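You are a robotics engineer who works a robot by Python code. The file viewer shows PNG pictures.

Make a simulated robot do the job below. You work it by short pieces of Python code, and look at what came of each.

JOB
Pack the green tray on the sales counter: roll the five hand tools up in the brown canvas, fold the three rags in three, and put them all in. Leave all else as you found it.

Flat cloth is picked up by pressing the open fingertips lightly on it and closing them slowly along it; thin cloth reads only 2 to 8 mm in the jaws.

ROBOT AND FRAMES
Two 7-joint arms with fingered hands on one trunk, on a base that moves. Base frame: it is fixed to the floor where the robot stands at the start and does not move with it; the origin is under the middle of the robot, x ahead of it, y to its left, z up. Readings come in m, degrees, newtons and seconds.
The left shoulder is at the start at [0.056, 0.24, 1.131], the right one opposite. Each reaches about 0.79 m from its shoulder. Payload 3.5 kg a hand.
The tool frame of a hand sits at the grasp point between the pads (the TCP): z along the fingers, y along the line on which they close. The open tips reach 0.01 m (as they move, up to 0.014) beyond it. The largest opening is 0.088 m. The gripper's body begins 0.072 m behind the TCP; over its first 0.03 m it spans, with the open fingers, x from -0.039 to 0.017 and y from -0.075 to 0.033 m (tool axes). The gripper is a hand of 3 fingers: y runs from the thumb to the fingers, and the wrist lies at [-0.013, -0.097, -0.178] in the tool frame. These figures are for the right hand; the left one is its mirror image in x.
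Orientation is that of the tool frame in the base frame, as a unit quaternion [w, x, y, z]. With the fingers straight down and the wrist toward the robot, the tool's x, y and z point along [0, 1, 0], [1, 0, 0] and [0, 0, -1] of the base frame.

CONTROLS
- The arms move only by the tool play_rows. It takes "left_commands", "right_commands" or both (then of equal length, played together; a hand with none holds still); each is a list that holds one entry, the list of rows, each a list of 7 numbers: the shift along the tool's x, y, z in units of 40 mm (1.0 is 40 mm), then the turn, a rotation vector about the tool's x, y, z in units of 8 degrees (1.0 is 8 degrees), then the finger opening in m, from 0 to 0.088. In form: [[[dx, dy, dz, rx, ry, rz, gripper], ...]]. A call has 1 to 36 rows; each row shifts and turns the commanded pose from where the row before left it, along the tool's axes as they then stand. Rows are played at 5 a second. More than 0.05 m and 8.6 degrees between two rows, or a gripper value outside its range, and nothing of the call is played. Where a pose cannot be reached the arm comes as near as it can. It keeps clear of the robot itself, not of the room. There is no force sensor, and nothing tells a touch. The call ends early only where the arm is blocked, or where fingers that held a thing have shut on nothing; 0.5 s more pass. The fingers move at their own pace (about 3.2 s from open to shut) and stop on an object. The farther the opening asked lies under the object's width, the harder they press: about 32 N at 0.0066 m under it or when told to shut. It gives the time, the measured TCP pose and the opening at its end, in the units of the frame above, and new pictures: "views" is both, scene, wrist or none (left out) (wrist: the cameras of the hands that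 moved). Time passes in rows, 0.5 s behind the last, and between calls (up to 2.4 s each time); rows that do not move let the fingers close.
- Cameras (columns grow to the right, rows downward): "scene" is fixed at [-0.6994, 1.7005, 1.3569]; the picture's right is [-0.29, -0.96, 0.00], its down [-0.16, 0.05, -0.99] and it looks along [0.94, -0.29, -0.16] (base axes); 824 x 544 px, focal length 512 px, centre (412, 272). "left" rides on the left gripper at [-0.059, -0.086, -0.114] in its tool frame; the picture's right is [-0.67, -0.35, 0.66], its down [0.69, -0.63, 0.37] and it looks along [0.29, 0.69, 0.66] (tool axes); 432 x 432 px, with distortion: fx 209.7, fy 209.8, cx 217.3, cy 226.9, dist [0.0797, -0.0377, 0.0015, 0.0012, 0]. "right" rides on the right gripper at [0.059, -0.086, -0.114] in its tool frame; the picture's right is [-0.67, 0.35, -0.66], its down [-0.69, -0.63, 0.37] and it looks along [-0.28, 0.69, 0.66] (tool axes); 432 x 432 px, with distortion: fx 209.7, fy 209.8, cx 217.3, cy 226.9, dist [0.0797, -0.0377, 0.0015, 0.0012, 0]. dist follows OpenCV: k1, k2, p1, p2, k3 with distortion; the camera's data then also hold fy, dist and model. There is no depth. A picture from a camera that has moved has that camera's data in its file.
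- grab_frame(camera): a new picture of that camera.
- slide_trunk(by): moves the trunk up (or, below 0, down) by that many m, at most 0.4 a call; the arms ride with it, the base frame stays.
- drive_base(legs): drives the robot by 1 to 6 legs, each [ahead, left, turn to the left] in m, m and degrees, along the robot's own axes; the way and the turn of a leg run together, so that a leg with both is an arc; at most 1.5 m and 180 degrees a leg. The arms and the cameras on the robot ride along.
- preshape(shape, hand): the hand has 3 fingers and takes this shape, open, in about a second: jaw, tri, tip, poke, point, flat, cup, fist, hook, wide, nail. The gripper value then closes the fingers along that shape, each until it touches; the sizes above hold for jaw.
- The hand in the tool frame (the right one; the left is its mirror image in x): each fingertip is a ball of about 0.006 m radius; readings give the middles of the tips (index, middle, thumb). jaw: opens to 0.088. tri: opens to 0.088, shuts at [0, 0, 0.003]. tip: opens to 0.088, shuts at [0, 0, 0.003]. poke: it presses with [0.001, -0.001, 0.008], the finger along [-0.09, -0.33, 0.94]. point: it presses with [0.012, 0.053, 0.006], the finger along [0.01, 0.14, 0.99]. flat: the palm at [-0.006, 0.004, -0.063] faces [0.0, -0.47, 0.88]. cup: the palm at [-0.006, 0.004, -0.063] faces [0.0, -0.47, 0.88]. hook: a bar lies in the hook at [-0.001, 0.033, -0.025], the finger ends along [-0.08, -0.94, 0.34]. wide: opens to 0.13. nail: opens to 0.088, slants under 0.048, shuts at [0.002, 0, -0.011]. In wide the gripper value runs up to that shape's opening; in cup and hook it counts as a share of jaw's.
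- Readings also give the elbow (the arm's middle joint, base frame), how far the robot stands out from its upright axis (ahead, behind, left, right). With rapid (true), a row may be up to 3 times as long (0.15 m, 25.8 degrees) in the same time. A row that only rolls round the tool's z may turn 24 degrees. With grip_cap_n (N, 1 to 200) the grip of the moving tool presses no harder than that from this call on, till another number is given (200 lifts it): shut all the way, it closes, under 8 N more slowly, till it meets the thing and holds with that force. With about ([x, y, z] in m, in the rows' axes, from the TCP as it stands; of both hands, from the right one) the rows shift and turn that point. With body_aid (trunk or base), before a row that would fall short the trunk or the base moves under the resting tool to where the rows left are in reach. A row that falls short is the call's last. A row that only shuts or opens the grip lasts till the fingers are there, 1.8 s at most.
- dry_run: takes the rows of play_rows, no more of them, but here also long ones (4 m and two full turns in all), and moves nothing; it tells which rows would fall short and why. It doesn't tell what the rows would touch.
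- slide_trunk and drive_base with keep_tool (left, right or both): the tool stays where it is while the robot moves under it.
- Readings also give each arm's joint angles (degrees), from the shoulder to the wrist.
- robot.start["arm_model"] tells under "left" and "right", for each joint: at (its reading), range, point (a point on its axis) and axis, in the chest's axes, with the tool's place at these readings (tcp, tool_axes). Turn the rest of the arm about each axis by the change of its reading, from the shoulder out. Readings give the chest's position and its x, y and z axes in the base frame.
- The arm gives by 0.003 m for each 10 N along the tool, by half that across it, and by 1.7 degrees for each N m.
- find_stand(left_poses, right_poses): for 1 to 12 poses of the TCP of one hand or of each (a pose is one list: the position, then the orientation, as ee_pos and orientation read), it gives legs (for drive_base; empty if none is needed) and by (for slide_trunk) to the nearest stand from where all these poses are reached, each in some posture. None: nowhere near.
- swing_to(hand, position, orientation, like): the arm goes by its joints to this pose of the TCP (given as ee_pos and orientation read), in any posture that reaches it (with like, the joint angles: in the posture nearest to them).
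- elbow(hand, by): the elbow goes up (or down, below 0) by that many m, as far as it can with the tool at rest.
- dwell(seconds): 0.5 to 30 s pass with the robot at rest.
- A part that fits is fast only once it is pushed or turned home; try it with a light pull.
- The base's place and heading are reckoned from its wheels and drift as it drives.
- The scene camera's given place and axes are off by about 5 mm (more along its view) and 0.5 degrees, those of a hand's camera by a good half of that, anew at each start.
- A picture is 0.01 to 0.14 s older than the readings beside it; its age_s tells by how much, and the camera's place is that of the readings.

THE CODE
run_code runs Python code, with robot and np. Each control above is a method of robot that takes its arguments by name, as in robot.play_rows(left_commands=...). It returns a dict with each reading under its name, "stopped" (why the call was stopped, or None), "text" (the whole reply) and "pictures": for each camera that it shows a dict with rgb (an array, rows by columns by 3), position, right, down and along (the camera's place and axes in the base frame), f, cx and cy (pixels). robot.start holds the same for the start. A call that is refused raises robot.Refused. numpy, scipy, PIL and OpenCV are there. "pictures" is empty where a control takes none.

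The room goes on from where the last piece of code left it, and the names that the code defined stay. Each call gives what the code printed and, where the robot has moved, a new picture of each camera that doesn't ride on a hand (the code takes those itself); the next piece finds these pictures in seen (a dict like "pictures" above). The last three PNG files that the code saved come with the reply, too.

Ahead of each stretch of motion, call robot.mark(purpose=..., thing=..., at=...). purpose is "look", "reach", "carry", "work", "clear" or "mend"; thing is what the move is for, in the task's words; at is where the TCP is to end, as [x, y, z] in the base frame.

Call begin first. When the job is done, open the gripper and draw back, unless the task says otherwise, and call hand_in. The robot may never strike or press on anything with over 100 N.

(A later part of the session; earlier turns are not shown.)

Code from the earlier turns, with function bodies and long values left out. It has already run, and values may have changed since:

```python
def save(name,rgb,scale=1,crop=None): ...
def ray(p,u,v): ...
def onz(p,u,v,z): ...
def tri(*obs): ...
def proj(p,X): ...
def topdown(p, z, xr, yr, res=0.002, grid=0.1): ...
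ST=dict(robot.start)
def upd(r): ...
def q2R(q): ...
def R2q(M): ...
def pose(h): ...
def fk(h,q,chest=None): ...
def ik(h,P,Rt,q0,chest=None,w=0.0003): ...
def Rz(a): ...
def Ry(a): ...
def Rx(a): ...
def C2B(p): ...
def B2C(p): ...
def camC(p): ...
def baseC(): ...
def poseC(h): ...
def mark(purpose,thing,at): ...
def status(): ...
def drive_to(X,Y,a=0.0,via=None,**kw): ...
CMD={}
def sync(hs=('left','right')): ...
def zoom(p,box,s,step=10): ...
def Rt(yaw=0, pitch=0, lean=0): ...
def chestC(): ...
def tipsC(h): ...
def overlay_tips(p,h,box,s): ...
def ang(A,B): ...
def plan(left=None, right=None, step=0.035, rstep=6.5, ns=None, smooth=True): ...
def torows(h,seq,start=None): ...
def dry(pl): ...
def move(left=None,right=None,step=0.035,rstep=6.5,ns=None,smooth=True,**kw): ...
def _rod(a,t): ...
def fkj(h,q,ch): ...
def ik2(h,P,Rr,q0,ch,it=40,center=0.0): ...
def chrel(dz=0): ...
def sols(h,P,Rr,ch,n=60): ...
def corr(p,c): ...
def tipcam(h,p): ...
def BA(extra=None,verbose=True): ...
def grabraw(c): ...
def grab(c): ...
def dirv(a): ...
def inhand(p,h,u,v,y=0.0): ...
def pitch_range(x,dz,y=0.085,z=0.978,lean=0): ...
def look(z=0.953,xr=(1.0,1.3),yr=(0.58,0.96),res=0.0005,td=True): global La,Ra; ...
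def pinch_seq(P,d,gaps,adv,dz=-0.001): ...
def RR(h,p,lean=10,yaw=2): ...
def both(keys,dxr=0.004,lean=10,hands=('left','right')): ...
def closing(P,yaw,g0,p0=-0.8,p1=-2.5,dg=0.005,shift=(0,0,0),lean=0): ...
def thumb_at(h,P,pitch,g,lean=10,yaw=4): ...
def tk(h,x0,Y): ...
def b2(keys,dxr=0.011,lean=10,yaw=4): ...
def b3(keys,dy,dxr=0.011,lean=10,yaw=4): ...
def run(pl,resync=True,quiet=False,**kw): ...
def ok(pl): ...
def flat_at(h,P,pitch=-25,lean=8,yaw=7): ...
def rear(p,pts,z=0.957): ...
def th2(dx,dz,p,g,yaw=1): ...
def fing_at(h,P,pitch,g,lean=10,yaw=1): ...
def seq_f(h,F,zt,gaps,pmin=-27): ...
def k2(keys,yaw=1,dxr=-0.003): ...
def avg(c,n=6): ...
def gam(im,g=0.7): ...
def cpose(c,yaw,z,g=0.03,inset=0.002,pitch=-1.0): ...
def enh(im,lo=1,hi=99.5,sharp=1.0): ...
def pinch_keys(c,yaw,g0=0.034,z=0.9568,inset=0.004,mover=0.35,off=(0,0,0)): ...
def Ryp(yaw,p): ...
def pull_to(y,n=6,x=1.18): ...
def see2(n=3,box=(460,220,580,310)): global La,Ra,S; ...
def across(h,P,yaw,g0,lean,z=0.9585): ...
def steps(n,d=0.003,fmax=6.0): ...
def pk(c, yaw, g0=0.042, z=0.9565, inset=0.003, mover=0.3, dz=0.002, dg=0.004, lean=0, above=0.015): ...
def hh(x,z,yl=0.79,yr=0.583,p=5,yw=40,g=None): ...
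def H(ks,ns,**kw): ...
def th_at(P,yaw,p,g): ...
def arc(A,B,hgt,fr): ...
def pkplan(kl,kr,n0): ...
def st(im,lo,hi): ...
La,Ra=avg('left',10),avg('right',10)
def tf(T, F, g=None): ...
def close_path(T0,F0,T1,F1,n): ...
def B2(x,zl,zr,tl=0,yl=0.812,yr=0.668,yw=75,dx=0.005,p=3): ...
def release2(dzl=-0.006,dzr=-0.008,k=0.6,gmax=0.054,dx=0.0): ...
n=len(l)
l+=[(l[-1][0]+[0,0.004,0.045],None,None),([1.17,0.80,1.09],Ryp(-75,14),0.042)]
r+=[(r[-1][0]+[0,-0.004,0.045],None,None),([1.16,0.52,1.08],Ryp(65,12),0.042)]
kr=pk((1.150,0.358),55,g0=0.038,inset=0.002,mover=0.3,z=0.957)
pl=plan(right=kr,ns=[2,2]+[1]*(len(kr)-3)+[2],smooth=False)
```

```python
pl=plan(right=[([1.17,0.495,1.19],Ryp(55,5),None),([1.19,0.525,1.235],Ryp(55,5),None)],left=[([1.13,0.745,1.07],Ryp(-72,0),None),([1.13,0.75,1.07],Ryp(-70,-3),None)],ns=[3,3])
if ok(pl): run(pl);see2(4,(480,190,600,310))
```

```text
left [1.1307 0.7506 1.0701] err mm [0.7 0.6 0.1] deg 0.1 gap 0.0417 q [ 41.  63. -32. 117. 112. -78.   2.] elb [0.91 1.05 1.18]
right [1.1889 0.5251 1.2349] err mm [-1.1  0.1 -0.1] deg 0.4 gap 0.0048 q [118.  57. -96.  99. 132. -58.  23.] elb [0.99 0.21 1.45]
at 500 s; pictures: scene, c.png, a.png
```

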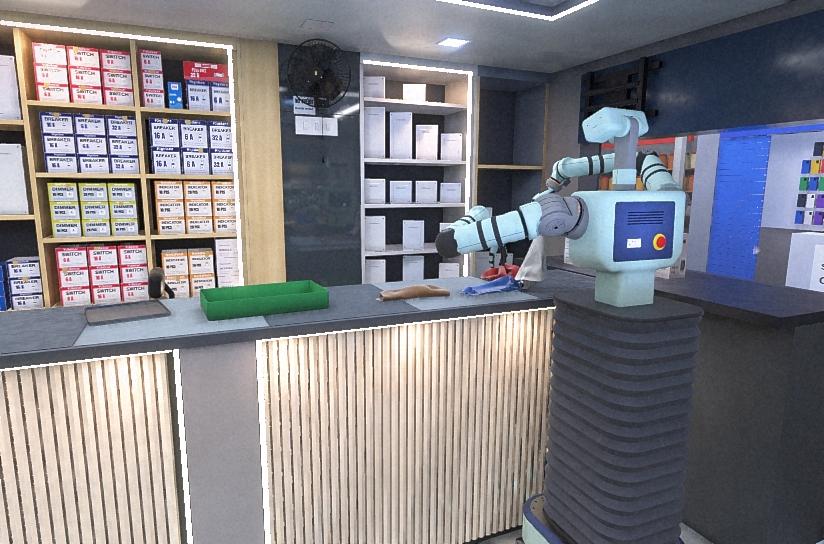

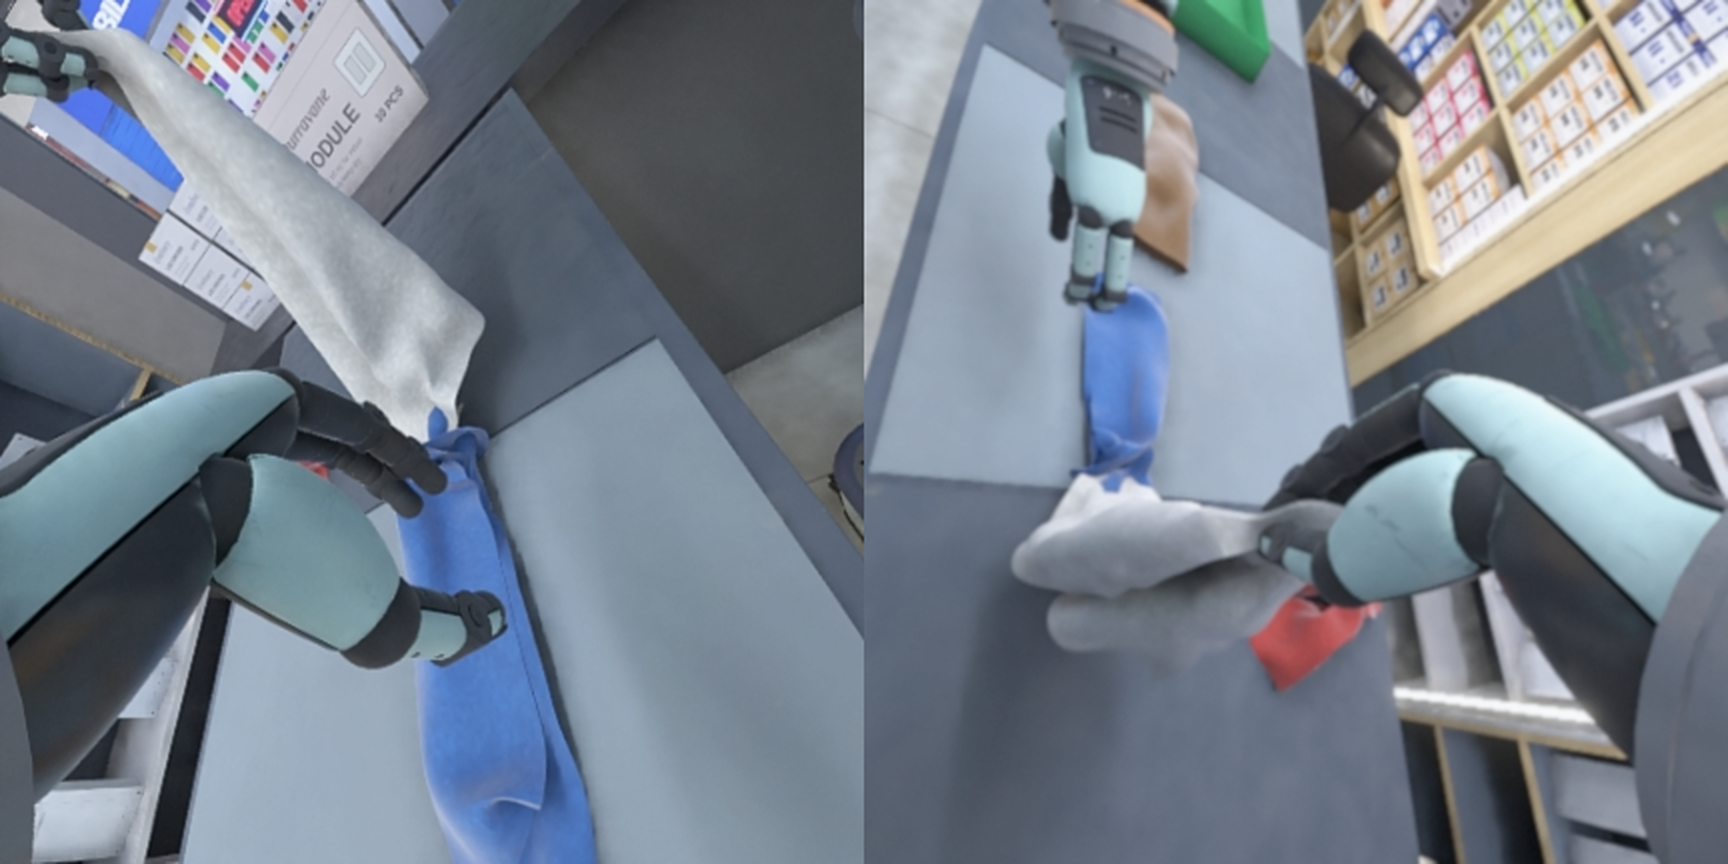

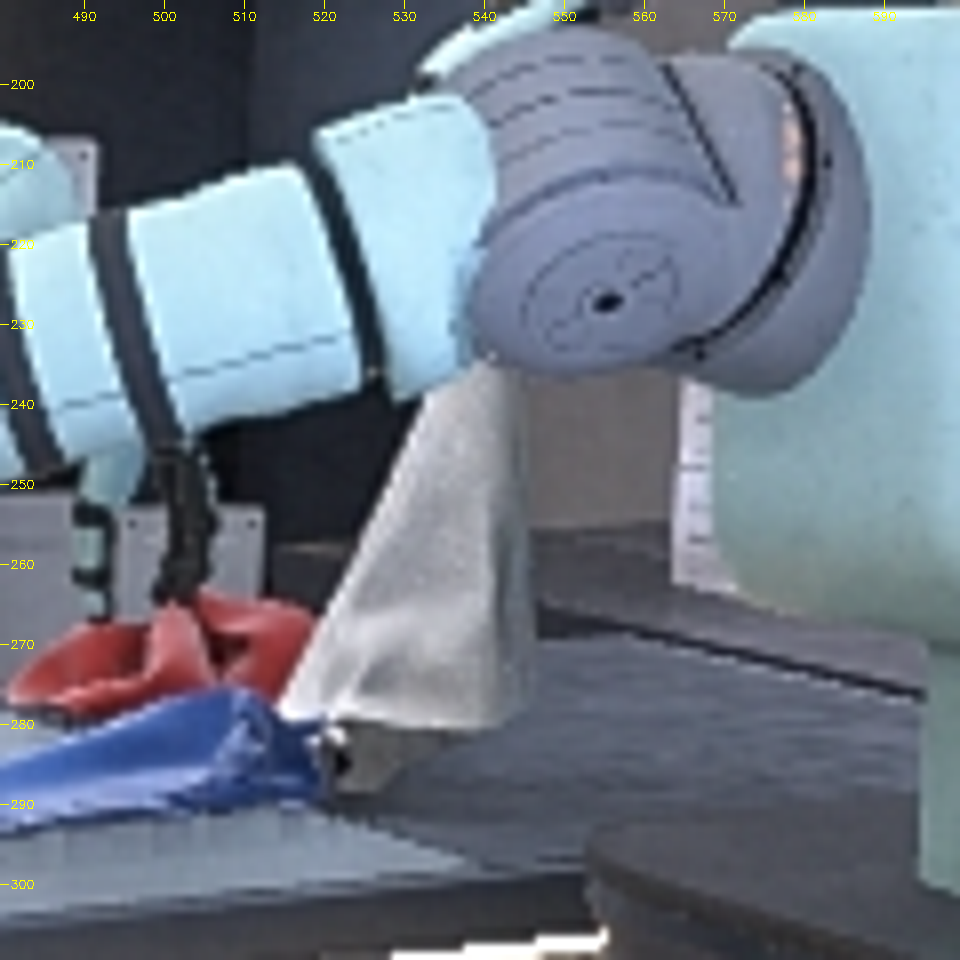

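```python
status()
La,Ra=avg('left',8),avg('right',8)
save('a.png',st(zoom(Ra,(60,205,240,350),6),30,220))
save('b.png',st(zoom(La,(120,90,270,250),6),30,220))
S=avg('scene',8);save('c.png',zoom(S,(500,235,560,300),14))
```

```text
t 499.3 stopped None baseC [0.7177 0.5719 0.35  ] chest [0.7013 0.5718 1.2693] trunk [-0.345, 0.11] out [0.51, 0.25, 0.56, 0.43]
  left [1.1307 0.7506 1.0701] y [ 0.34 -0.94  0.05] z [ 0.02 -0.05 -1.  ] gap 0.0417 [40.7, 63.4, -32.2, 116.6, 111.8, -77.6, 1.6] elb [0.906 1.054 1.185]
  right [1.1889 0.5251 1.2349] y [ 0.57  0.82 -0.08] z [-0.05 -0.07 -1.  ] gap 0.0048 [117.7, 56.7, -96.2, 98.9, 131.8, -58.5, 22.7] elb [0.988 0.213 1.447]
at 500 s; pictures: a.png, b.png, c.png
```

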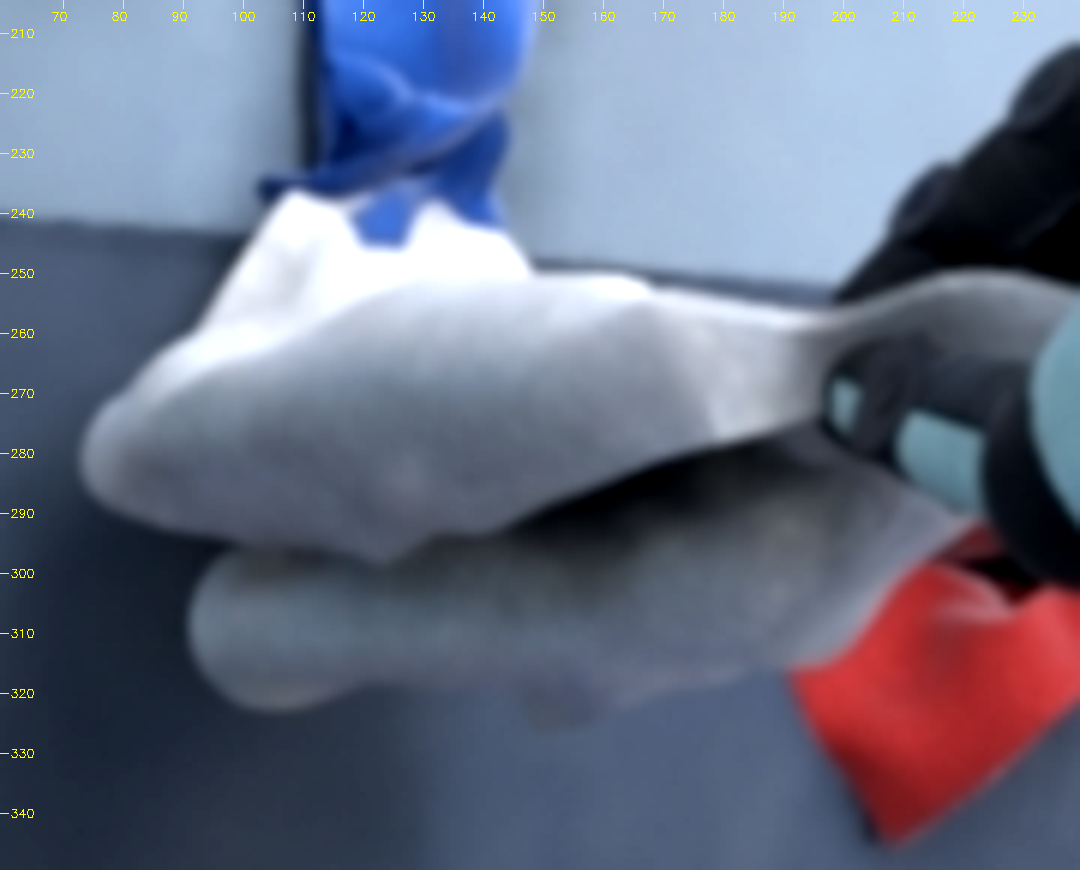

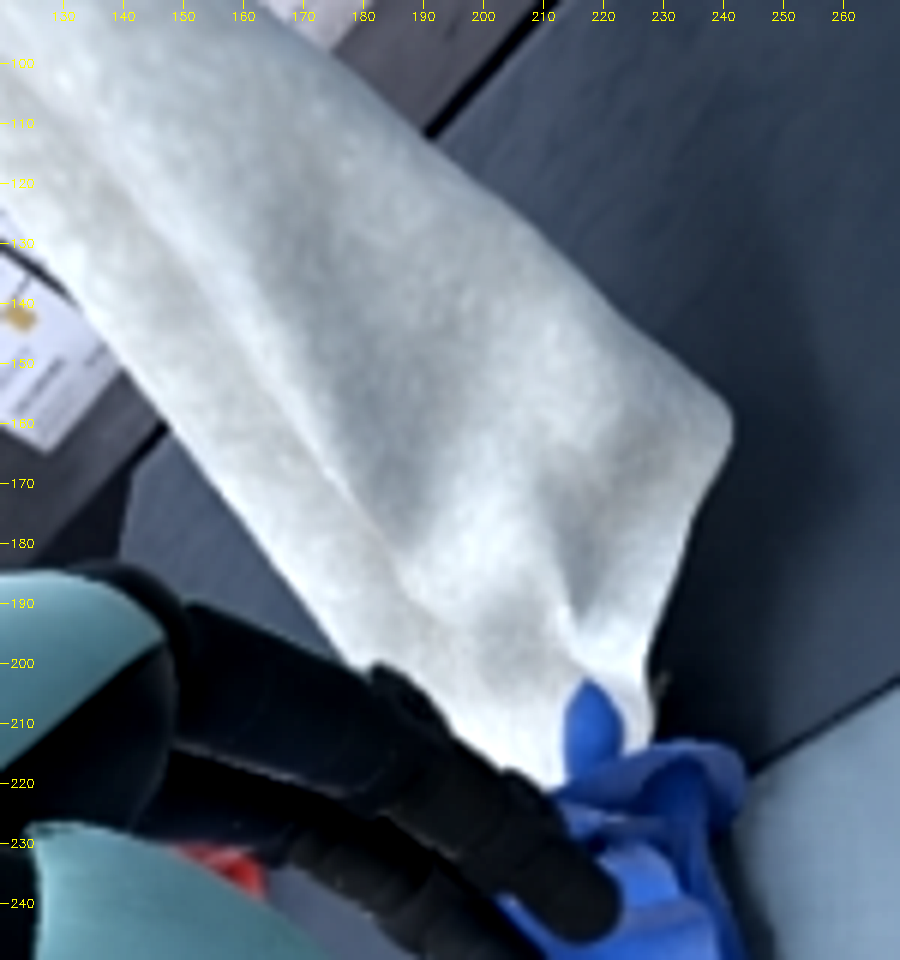

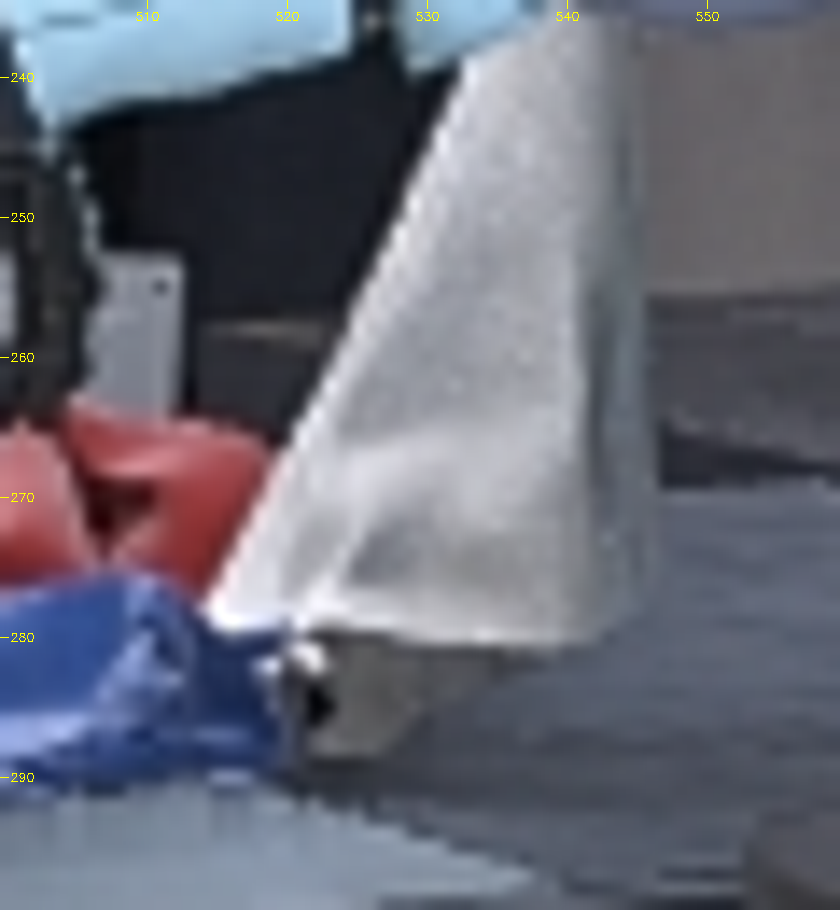

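```python
r=[([1.21,0.61,1.245],Ryp(55,3),None),([1.18,0.685,1.205],Ryp(55,0),None),([1.09,0.69,1.135],Ryp(55,0),None),([1.055,0.715,1.075],Ryp(55,0),None),([1.07,0.775,1.02],Ryp(50,0),None),([1.095,0.815,0.985],Ryp(45,0),None)]
l=[([1.14,0.86,1.10],Ryp(-70,0),None),([1.15,0.93,1.12],Ryp(-70,5),None),([1.16,0.97,1.11],Ryp(-70,5),None),([1.16,0.99,1.10],Ryp(-70,5),None),([1.16,1.0,1.09],Ryp(-72,5),None),([1.16,1.0,1.09],Ryp(-75,5),None)]
pl=plan(left=l,right=r,ns=[4,3,4,3,3,3]);print(ok(pl))
```

```text
True
at 500 s; pictures: scene
```

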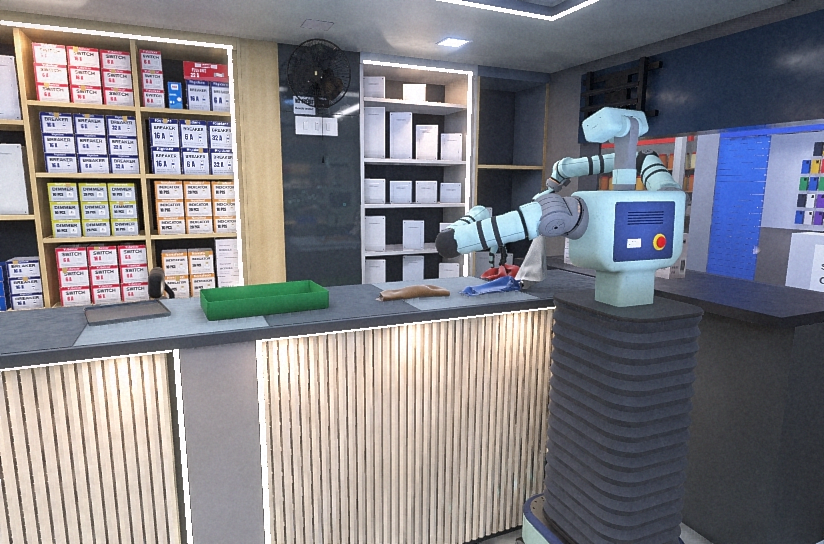

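```python
mark('work','spread the white rag for folding',[1.095,0.815,0.985])
pl=plan(left=l[:3],right=r[:3],ns=[4,3,4]);run(pl);see2(4,(460,200,580,310))
```

```text
left [1.1597 0.9706 1.1106] err mm [-0.3  0.6  0.6] deg 0.2 gap 0.0417 q [ 39.  80. -24.  89. 140. -98. -25.] elb [0.86 1.09 1.25]
right [1.0886 0.6901 1.1352] err mm [-1.4  0.1  0.2] deg 0.2 gap 0.0048 q [ 132.   27. -113.  110.   88.  -27.   75.] elb [0.99 0.37 1.48]
at 504 s; pictures: scene, c.png, a.png
```

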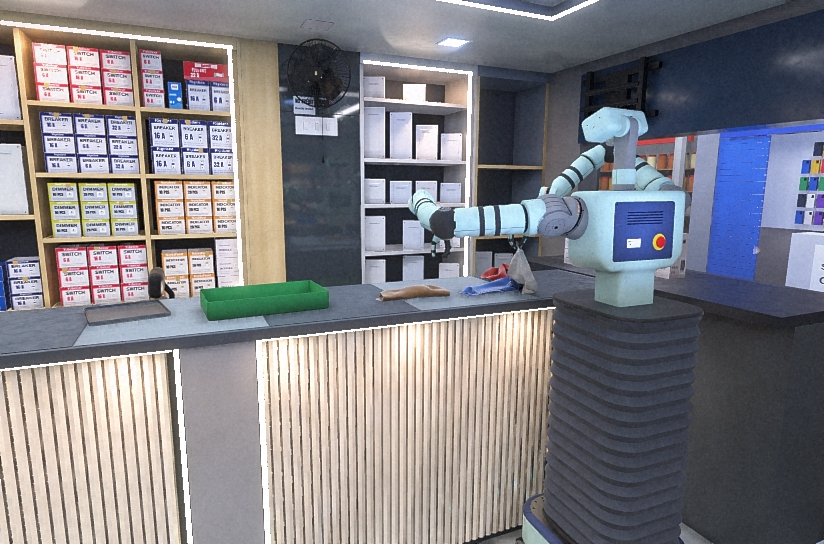

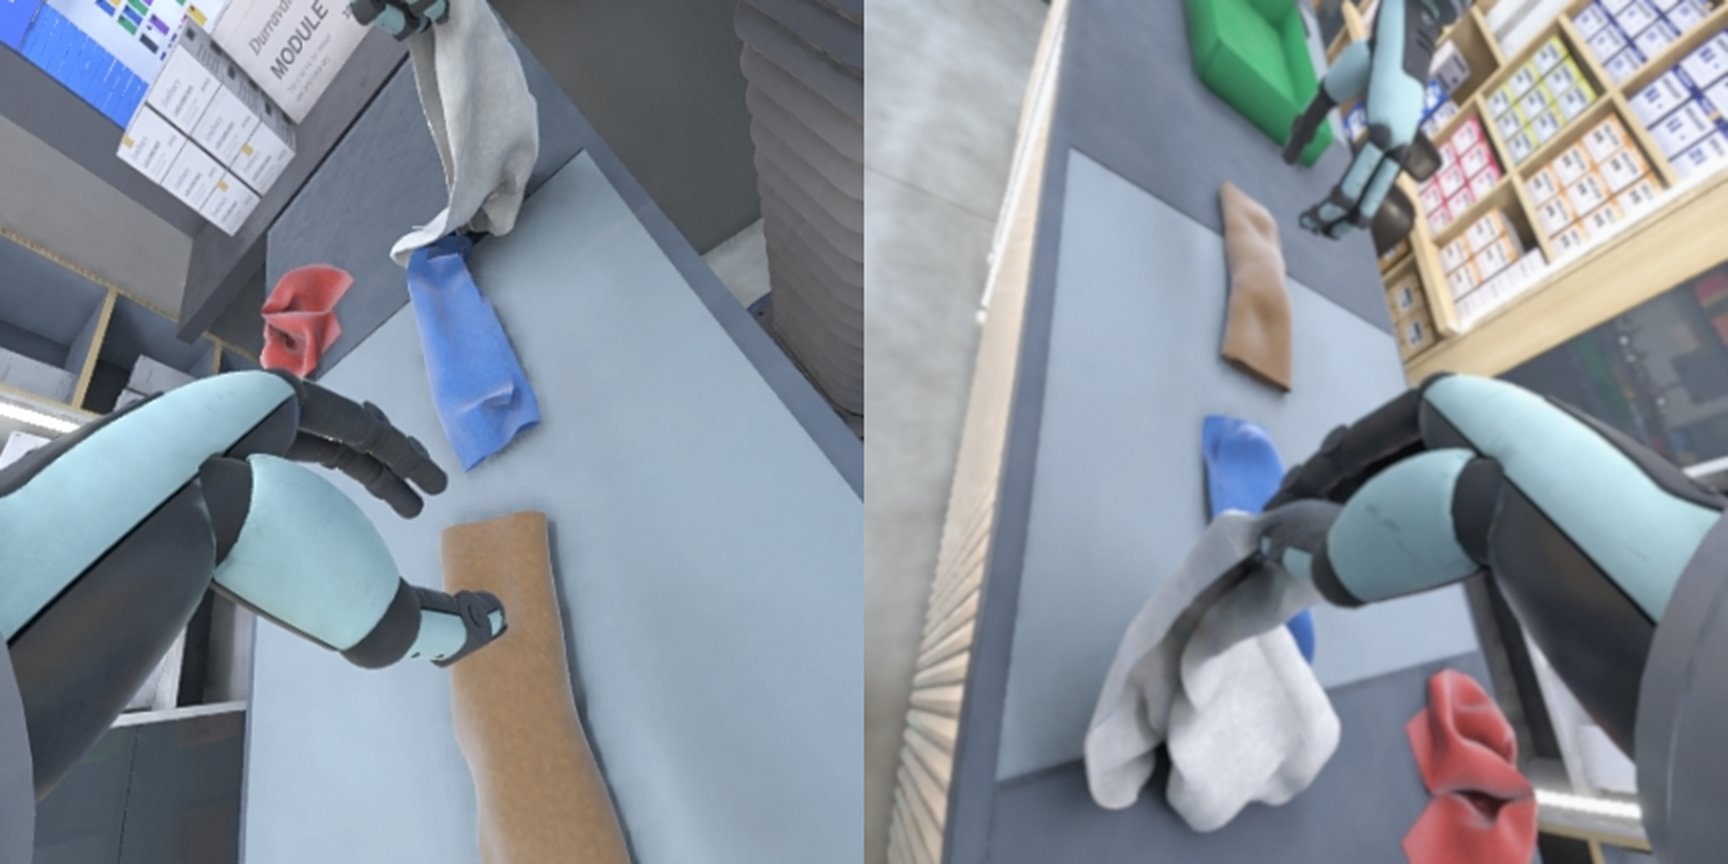

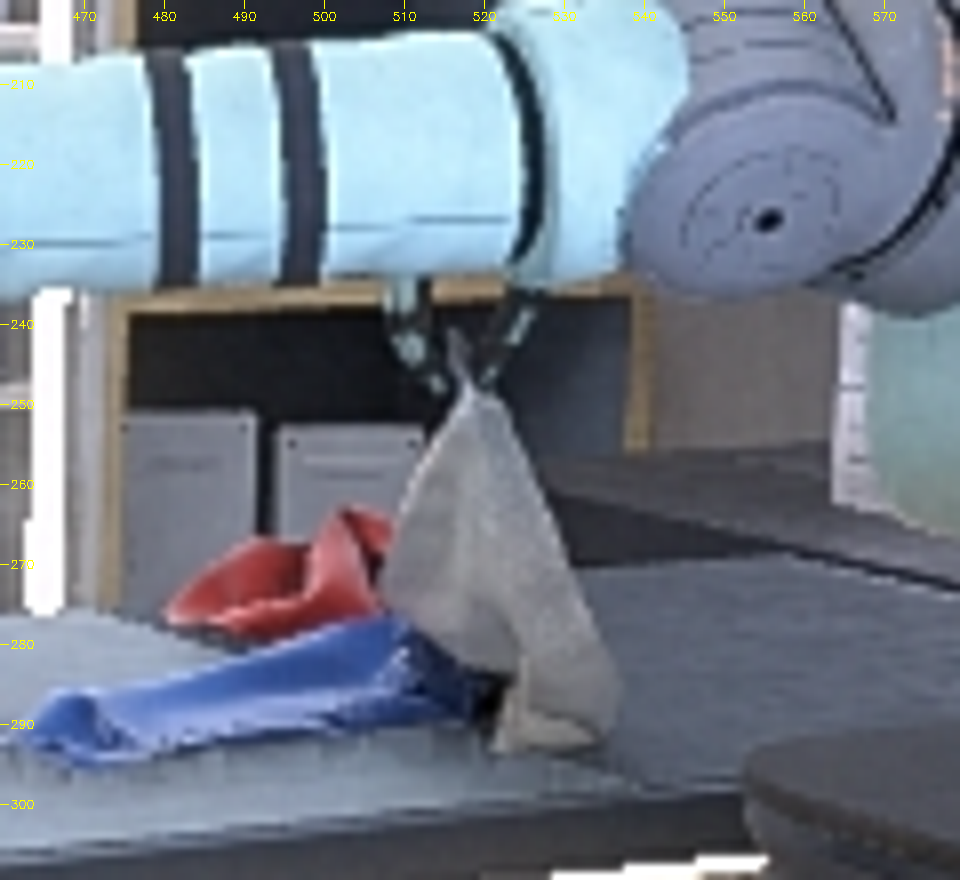

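```python
r2=[([1.07,0.74,1.08],Ryp(58,0),None),([1.075,0.79,1.025],Ryp(60,0),None),([1.09,0.822,0.987],Ryp(60,0),None)]
l2=[([1.15,0.985,1.10],Ryp(-72,8),None),([1.14,0.995,1.09],Ryp(-74,10),None),([1.13,1.0,1.085],Ryp(-76,12),None)]
pl=plan(left=l2,right=r2,ns=[3,3,3])
if ok(pl): run(pl);see2(4,(460,220,580,310))
```

```text
left [1.1304 1.0001 1.0858] err mm [0.4 0.1 0.8] deg 0.2 gap 0.0417 q [  34.   82.  -24.   91.  140. -102.  -30.] elb [0.84 1.1  1.25]
right [1.0886 0.8228 0.9872] err mm [-1.4  0.8  0.2] deg 0.3 gap 0.0048 q [ 108.   -3. -107.   75.   80.  -33.   69.] elb [1.02 0.49 1.32]
at 506 s; pictures: scene, c.png, a.png
```

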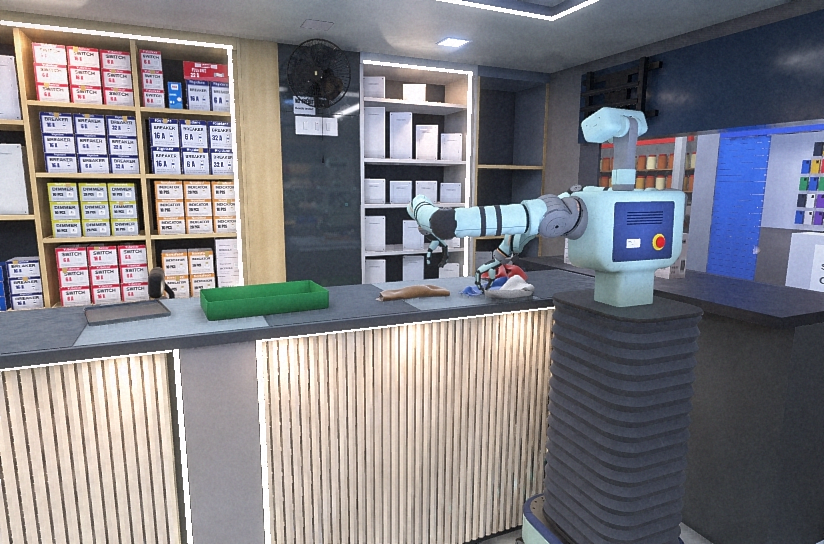

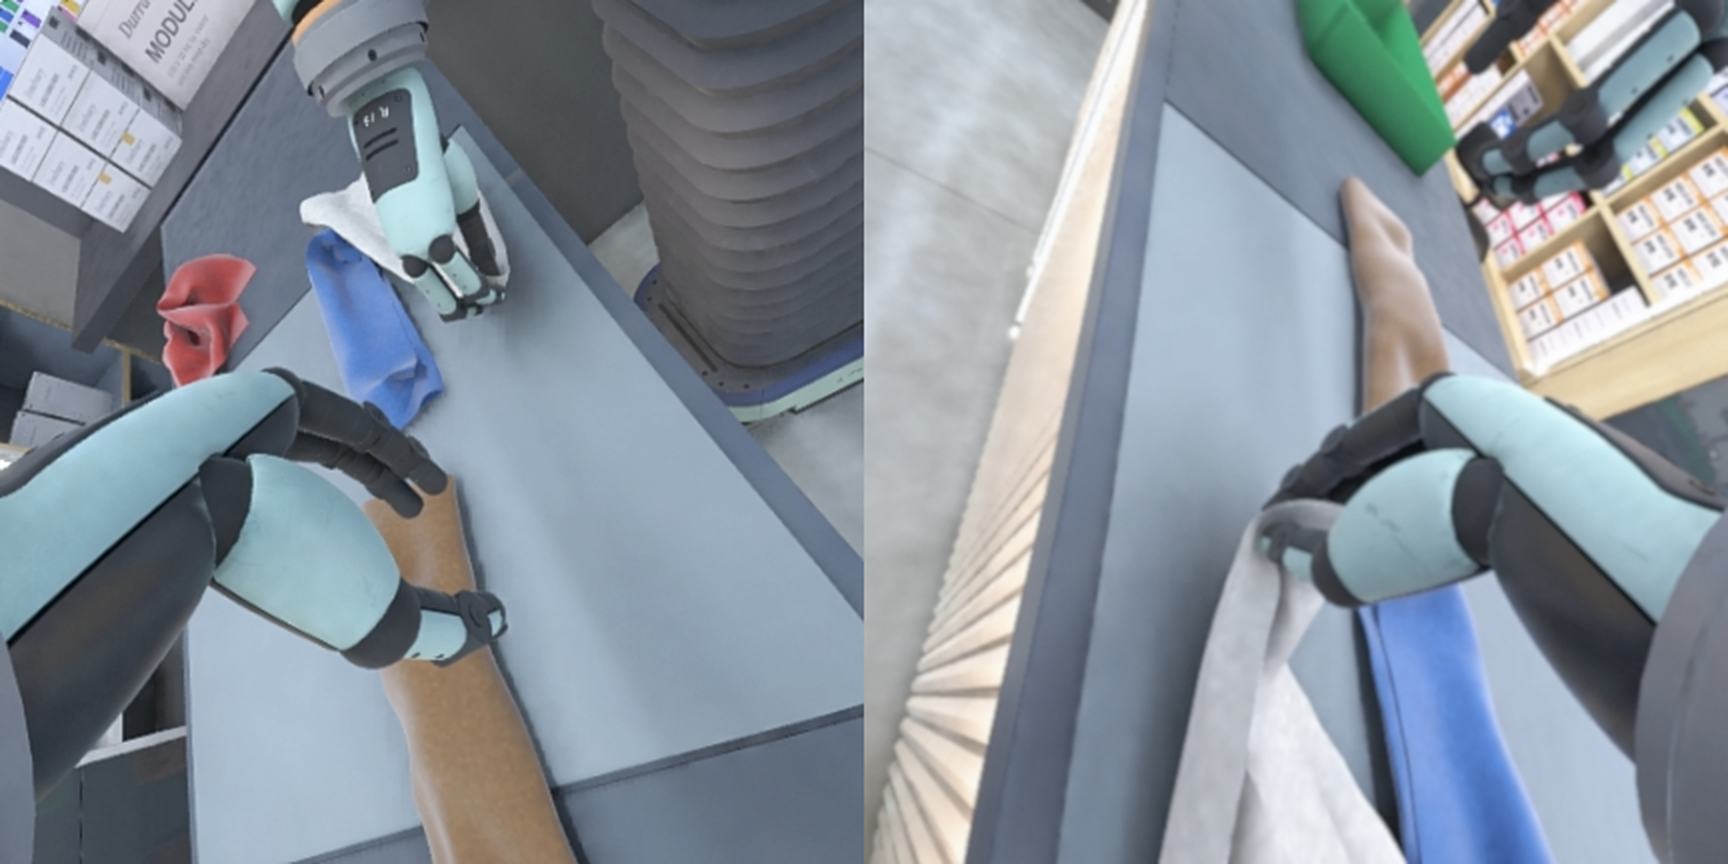

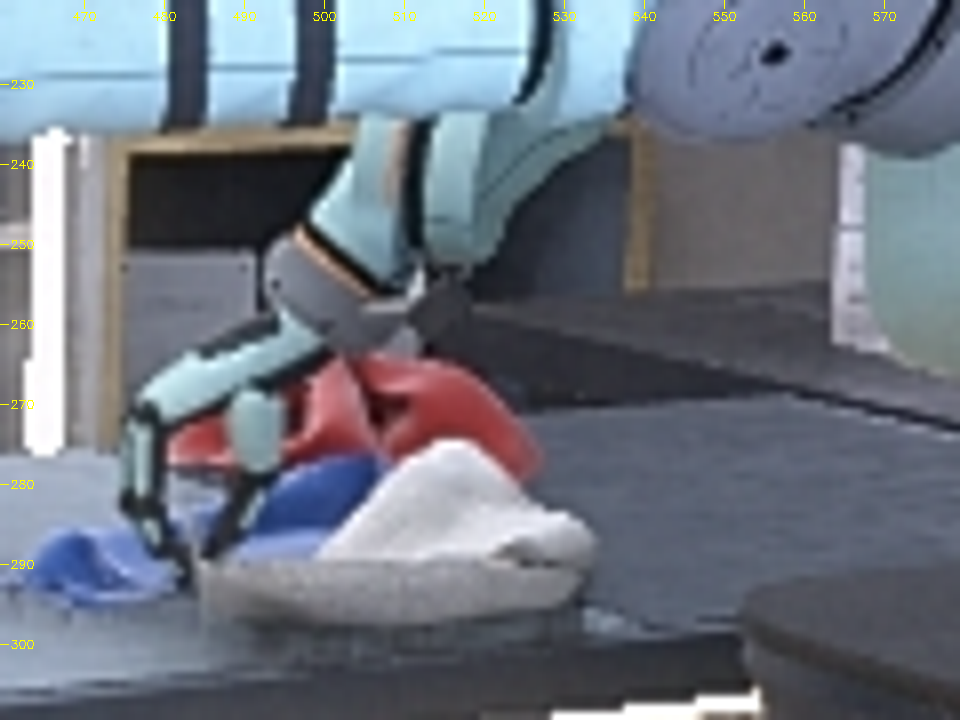

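```python
P=CMD['right'][0].copy()
r=[(P+[0.002,0.004,-0.006],None,0.015),(P+[0.004,0.008,-0.006],None,0.035),(P+[0.004,0.008,0.04],None,0.042),([1.11,0.67,1.08],Ryp(62,8),None),([1.13,0.53,1.07],Ryp(62,10),None)]
l=[(None,None,None),(None,None,None),(None,None,None),([1.115,0.94,1.06],Ryp(-68,10),None),([1.105,0.87,1.04],Ryp(-62,8),None)]
pl=plan(left=l,right=r,ns=[3,4,3,5,4])
if ok(pl):
    mark('clear','let go of the white corner for the left hand',[1.13,0.53,1.07])
    run(pl);see2(5)
    save('b.png',np.hstack([topdown(p,0.958,(1.02,1.36),(0.48,0.90),0.0005,0.05) for p in(La,Ra)]))
```

```text
left [1.1047 0.8704 1.0407] err mm [-0.3  0.4  0.7] deg 0.2 gap 0.0417 q [ 28.  78. -26. 116. 116. -79.  -3.] elb [0.84 1.09 1.22]
right [1.1292 0.5303 1.0697] err mm [-0.8  0.3 -0.3] deg 0.3 gap 0.0399 q [ 93.  52. -89. 113. 100. -57.  37.] elb [1.03 0.2  1.34]
at 510 s; pictures: scene, c.png, a.png, b.png
```

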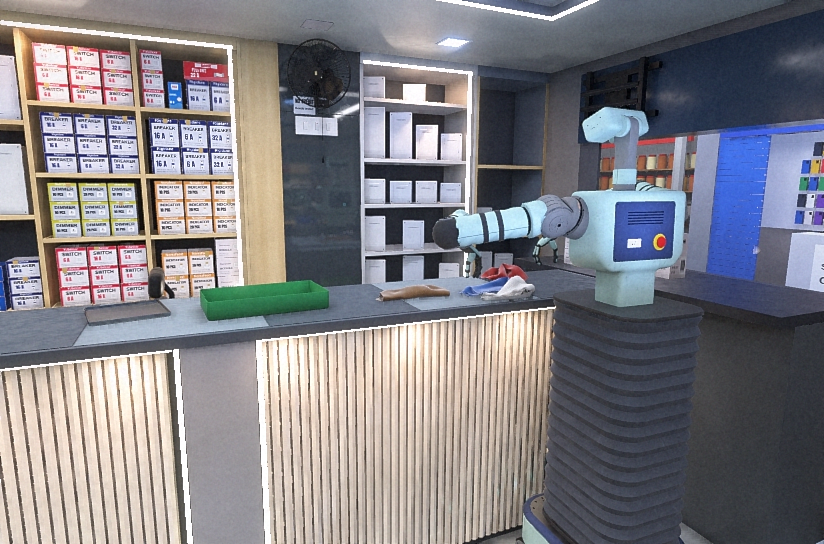

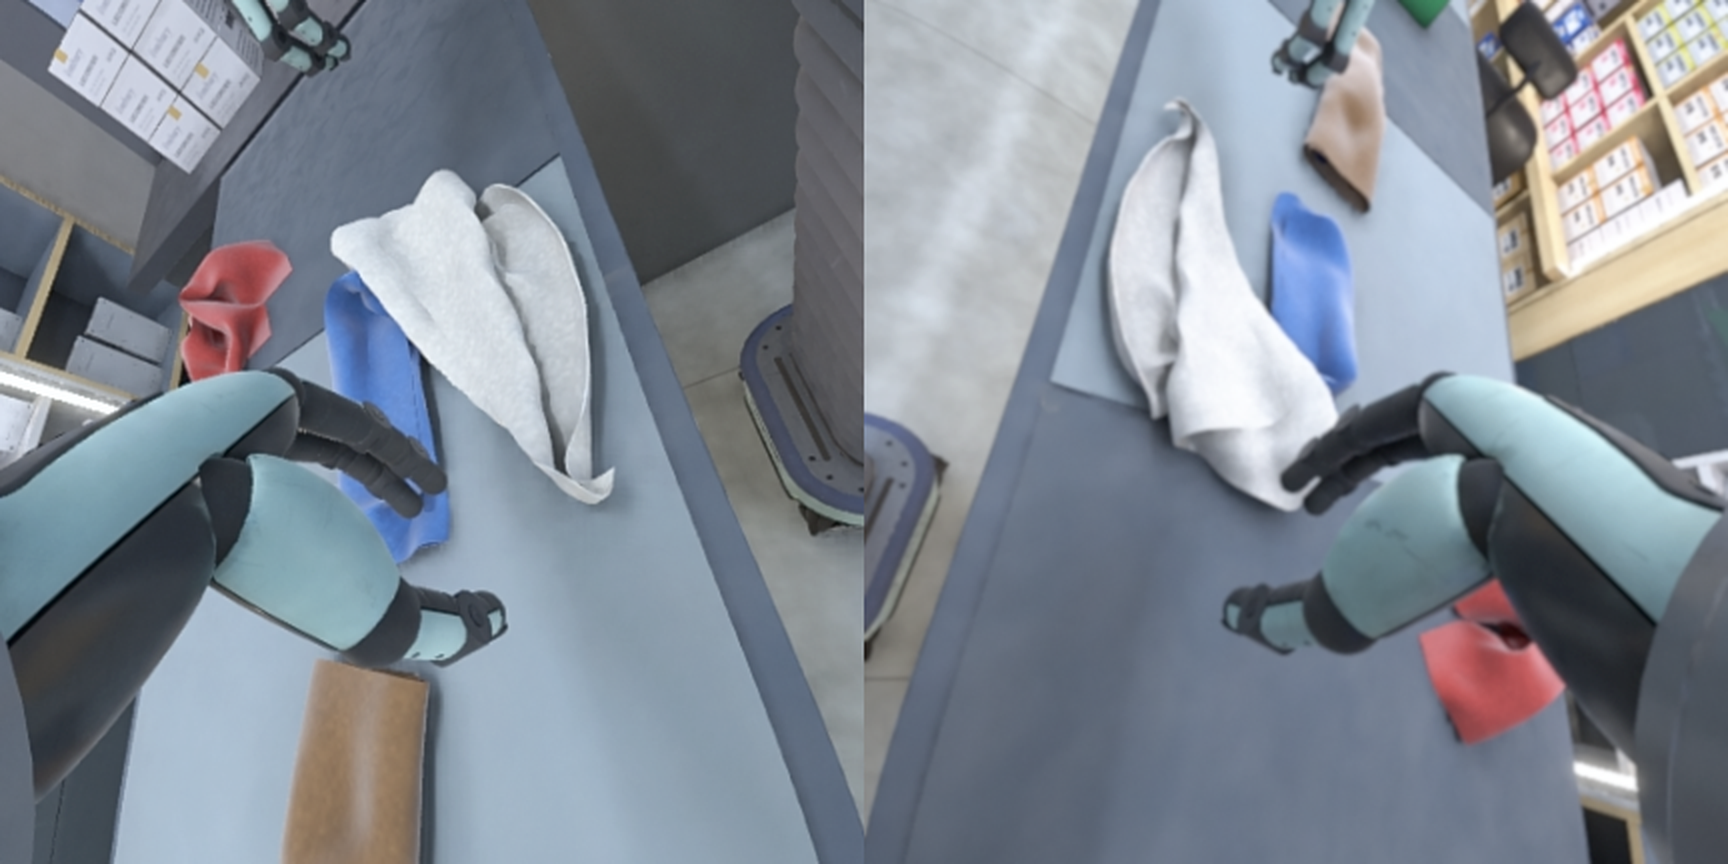

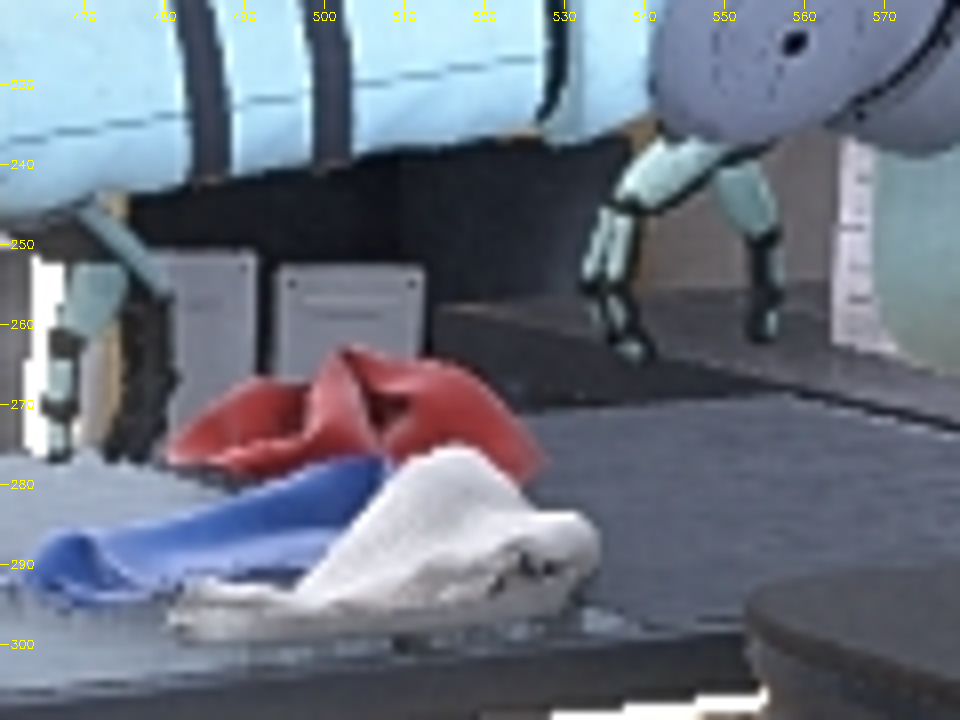

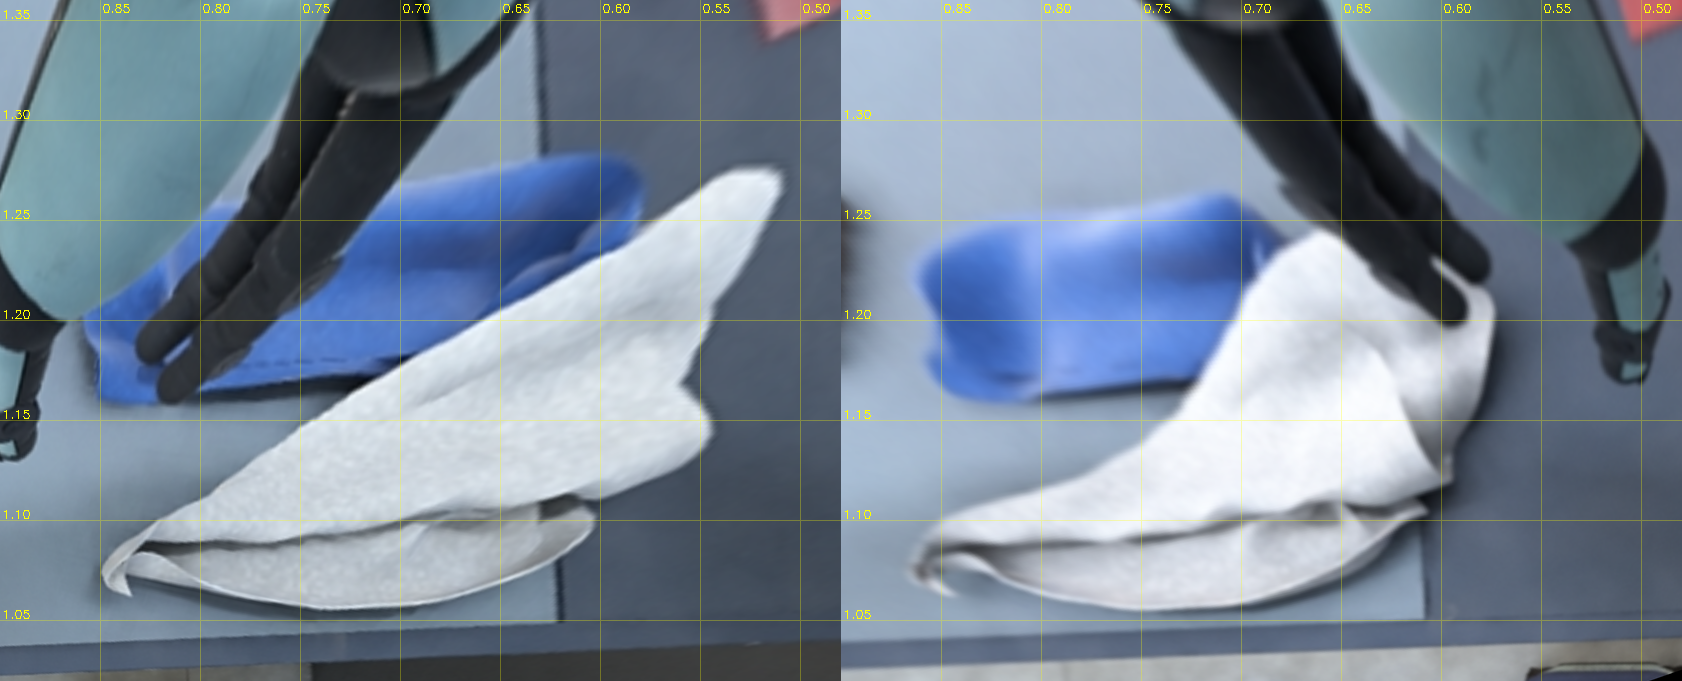

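```python
La,Ra=avg('left',10),avg('right',10)
save('a.png',np.hstack([st(zoom(Ra,(115,150,215,250),8),50,240),st(zoom(La,(200,70,300,170),8),40,220)]))
save('b.png',np.hstack([st(zoom(Ra,(130,35,190,95),12),50,240),st(zoom(La,(260,200,320,260),12),40,220)]))
print(tri((La,613/2,467/2),(Ra,(1163-864)/2,108/2)),tri((La,597/2,503/2),(Ra,(1178-864)/2,99/2)))
```

```text
(array([1.0617, 0.8362, 0.9624]), [0.00040191061885541955, 0.0004019106188555423]) (array([1.0702, 0.8517, 0.9649]), [0.0009798696082755393, 0.0009798696082756885])
at 510 s; pictures: a.png, b.png
```

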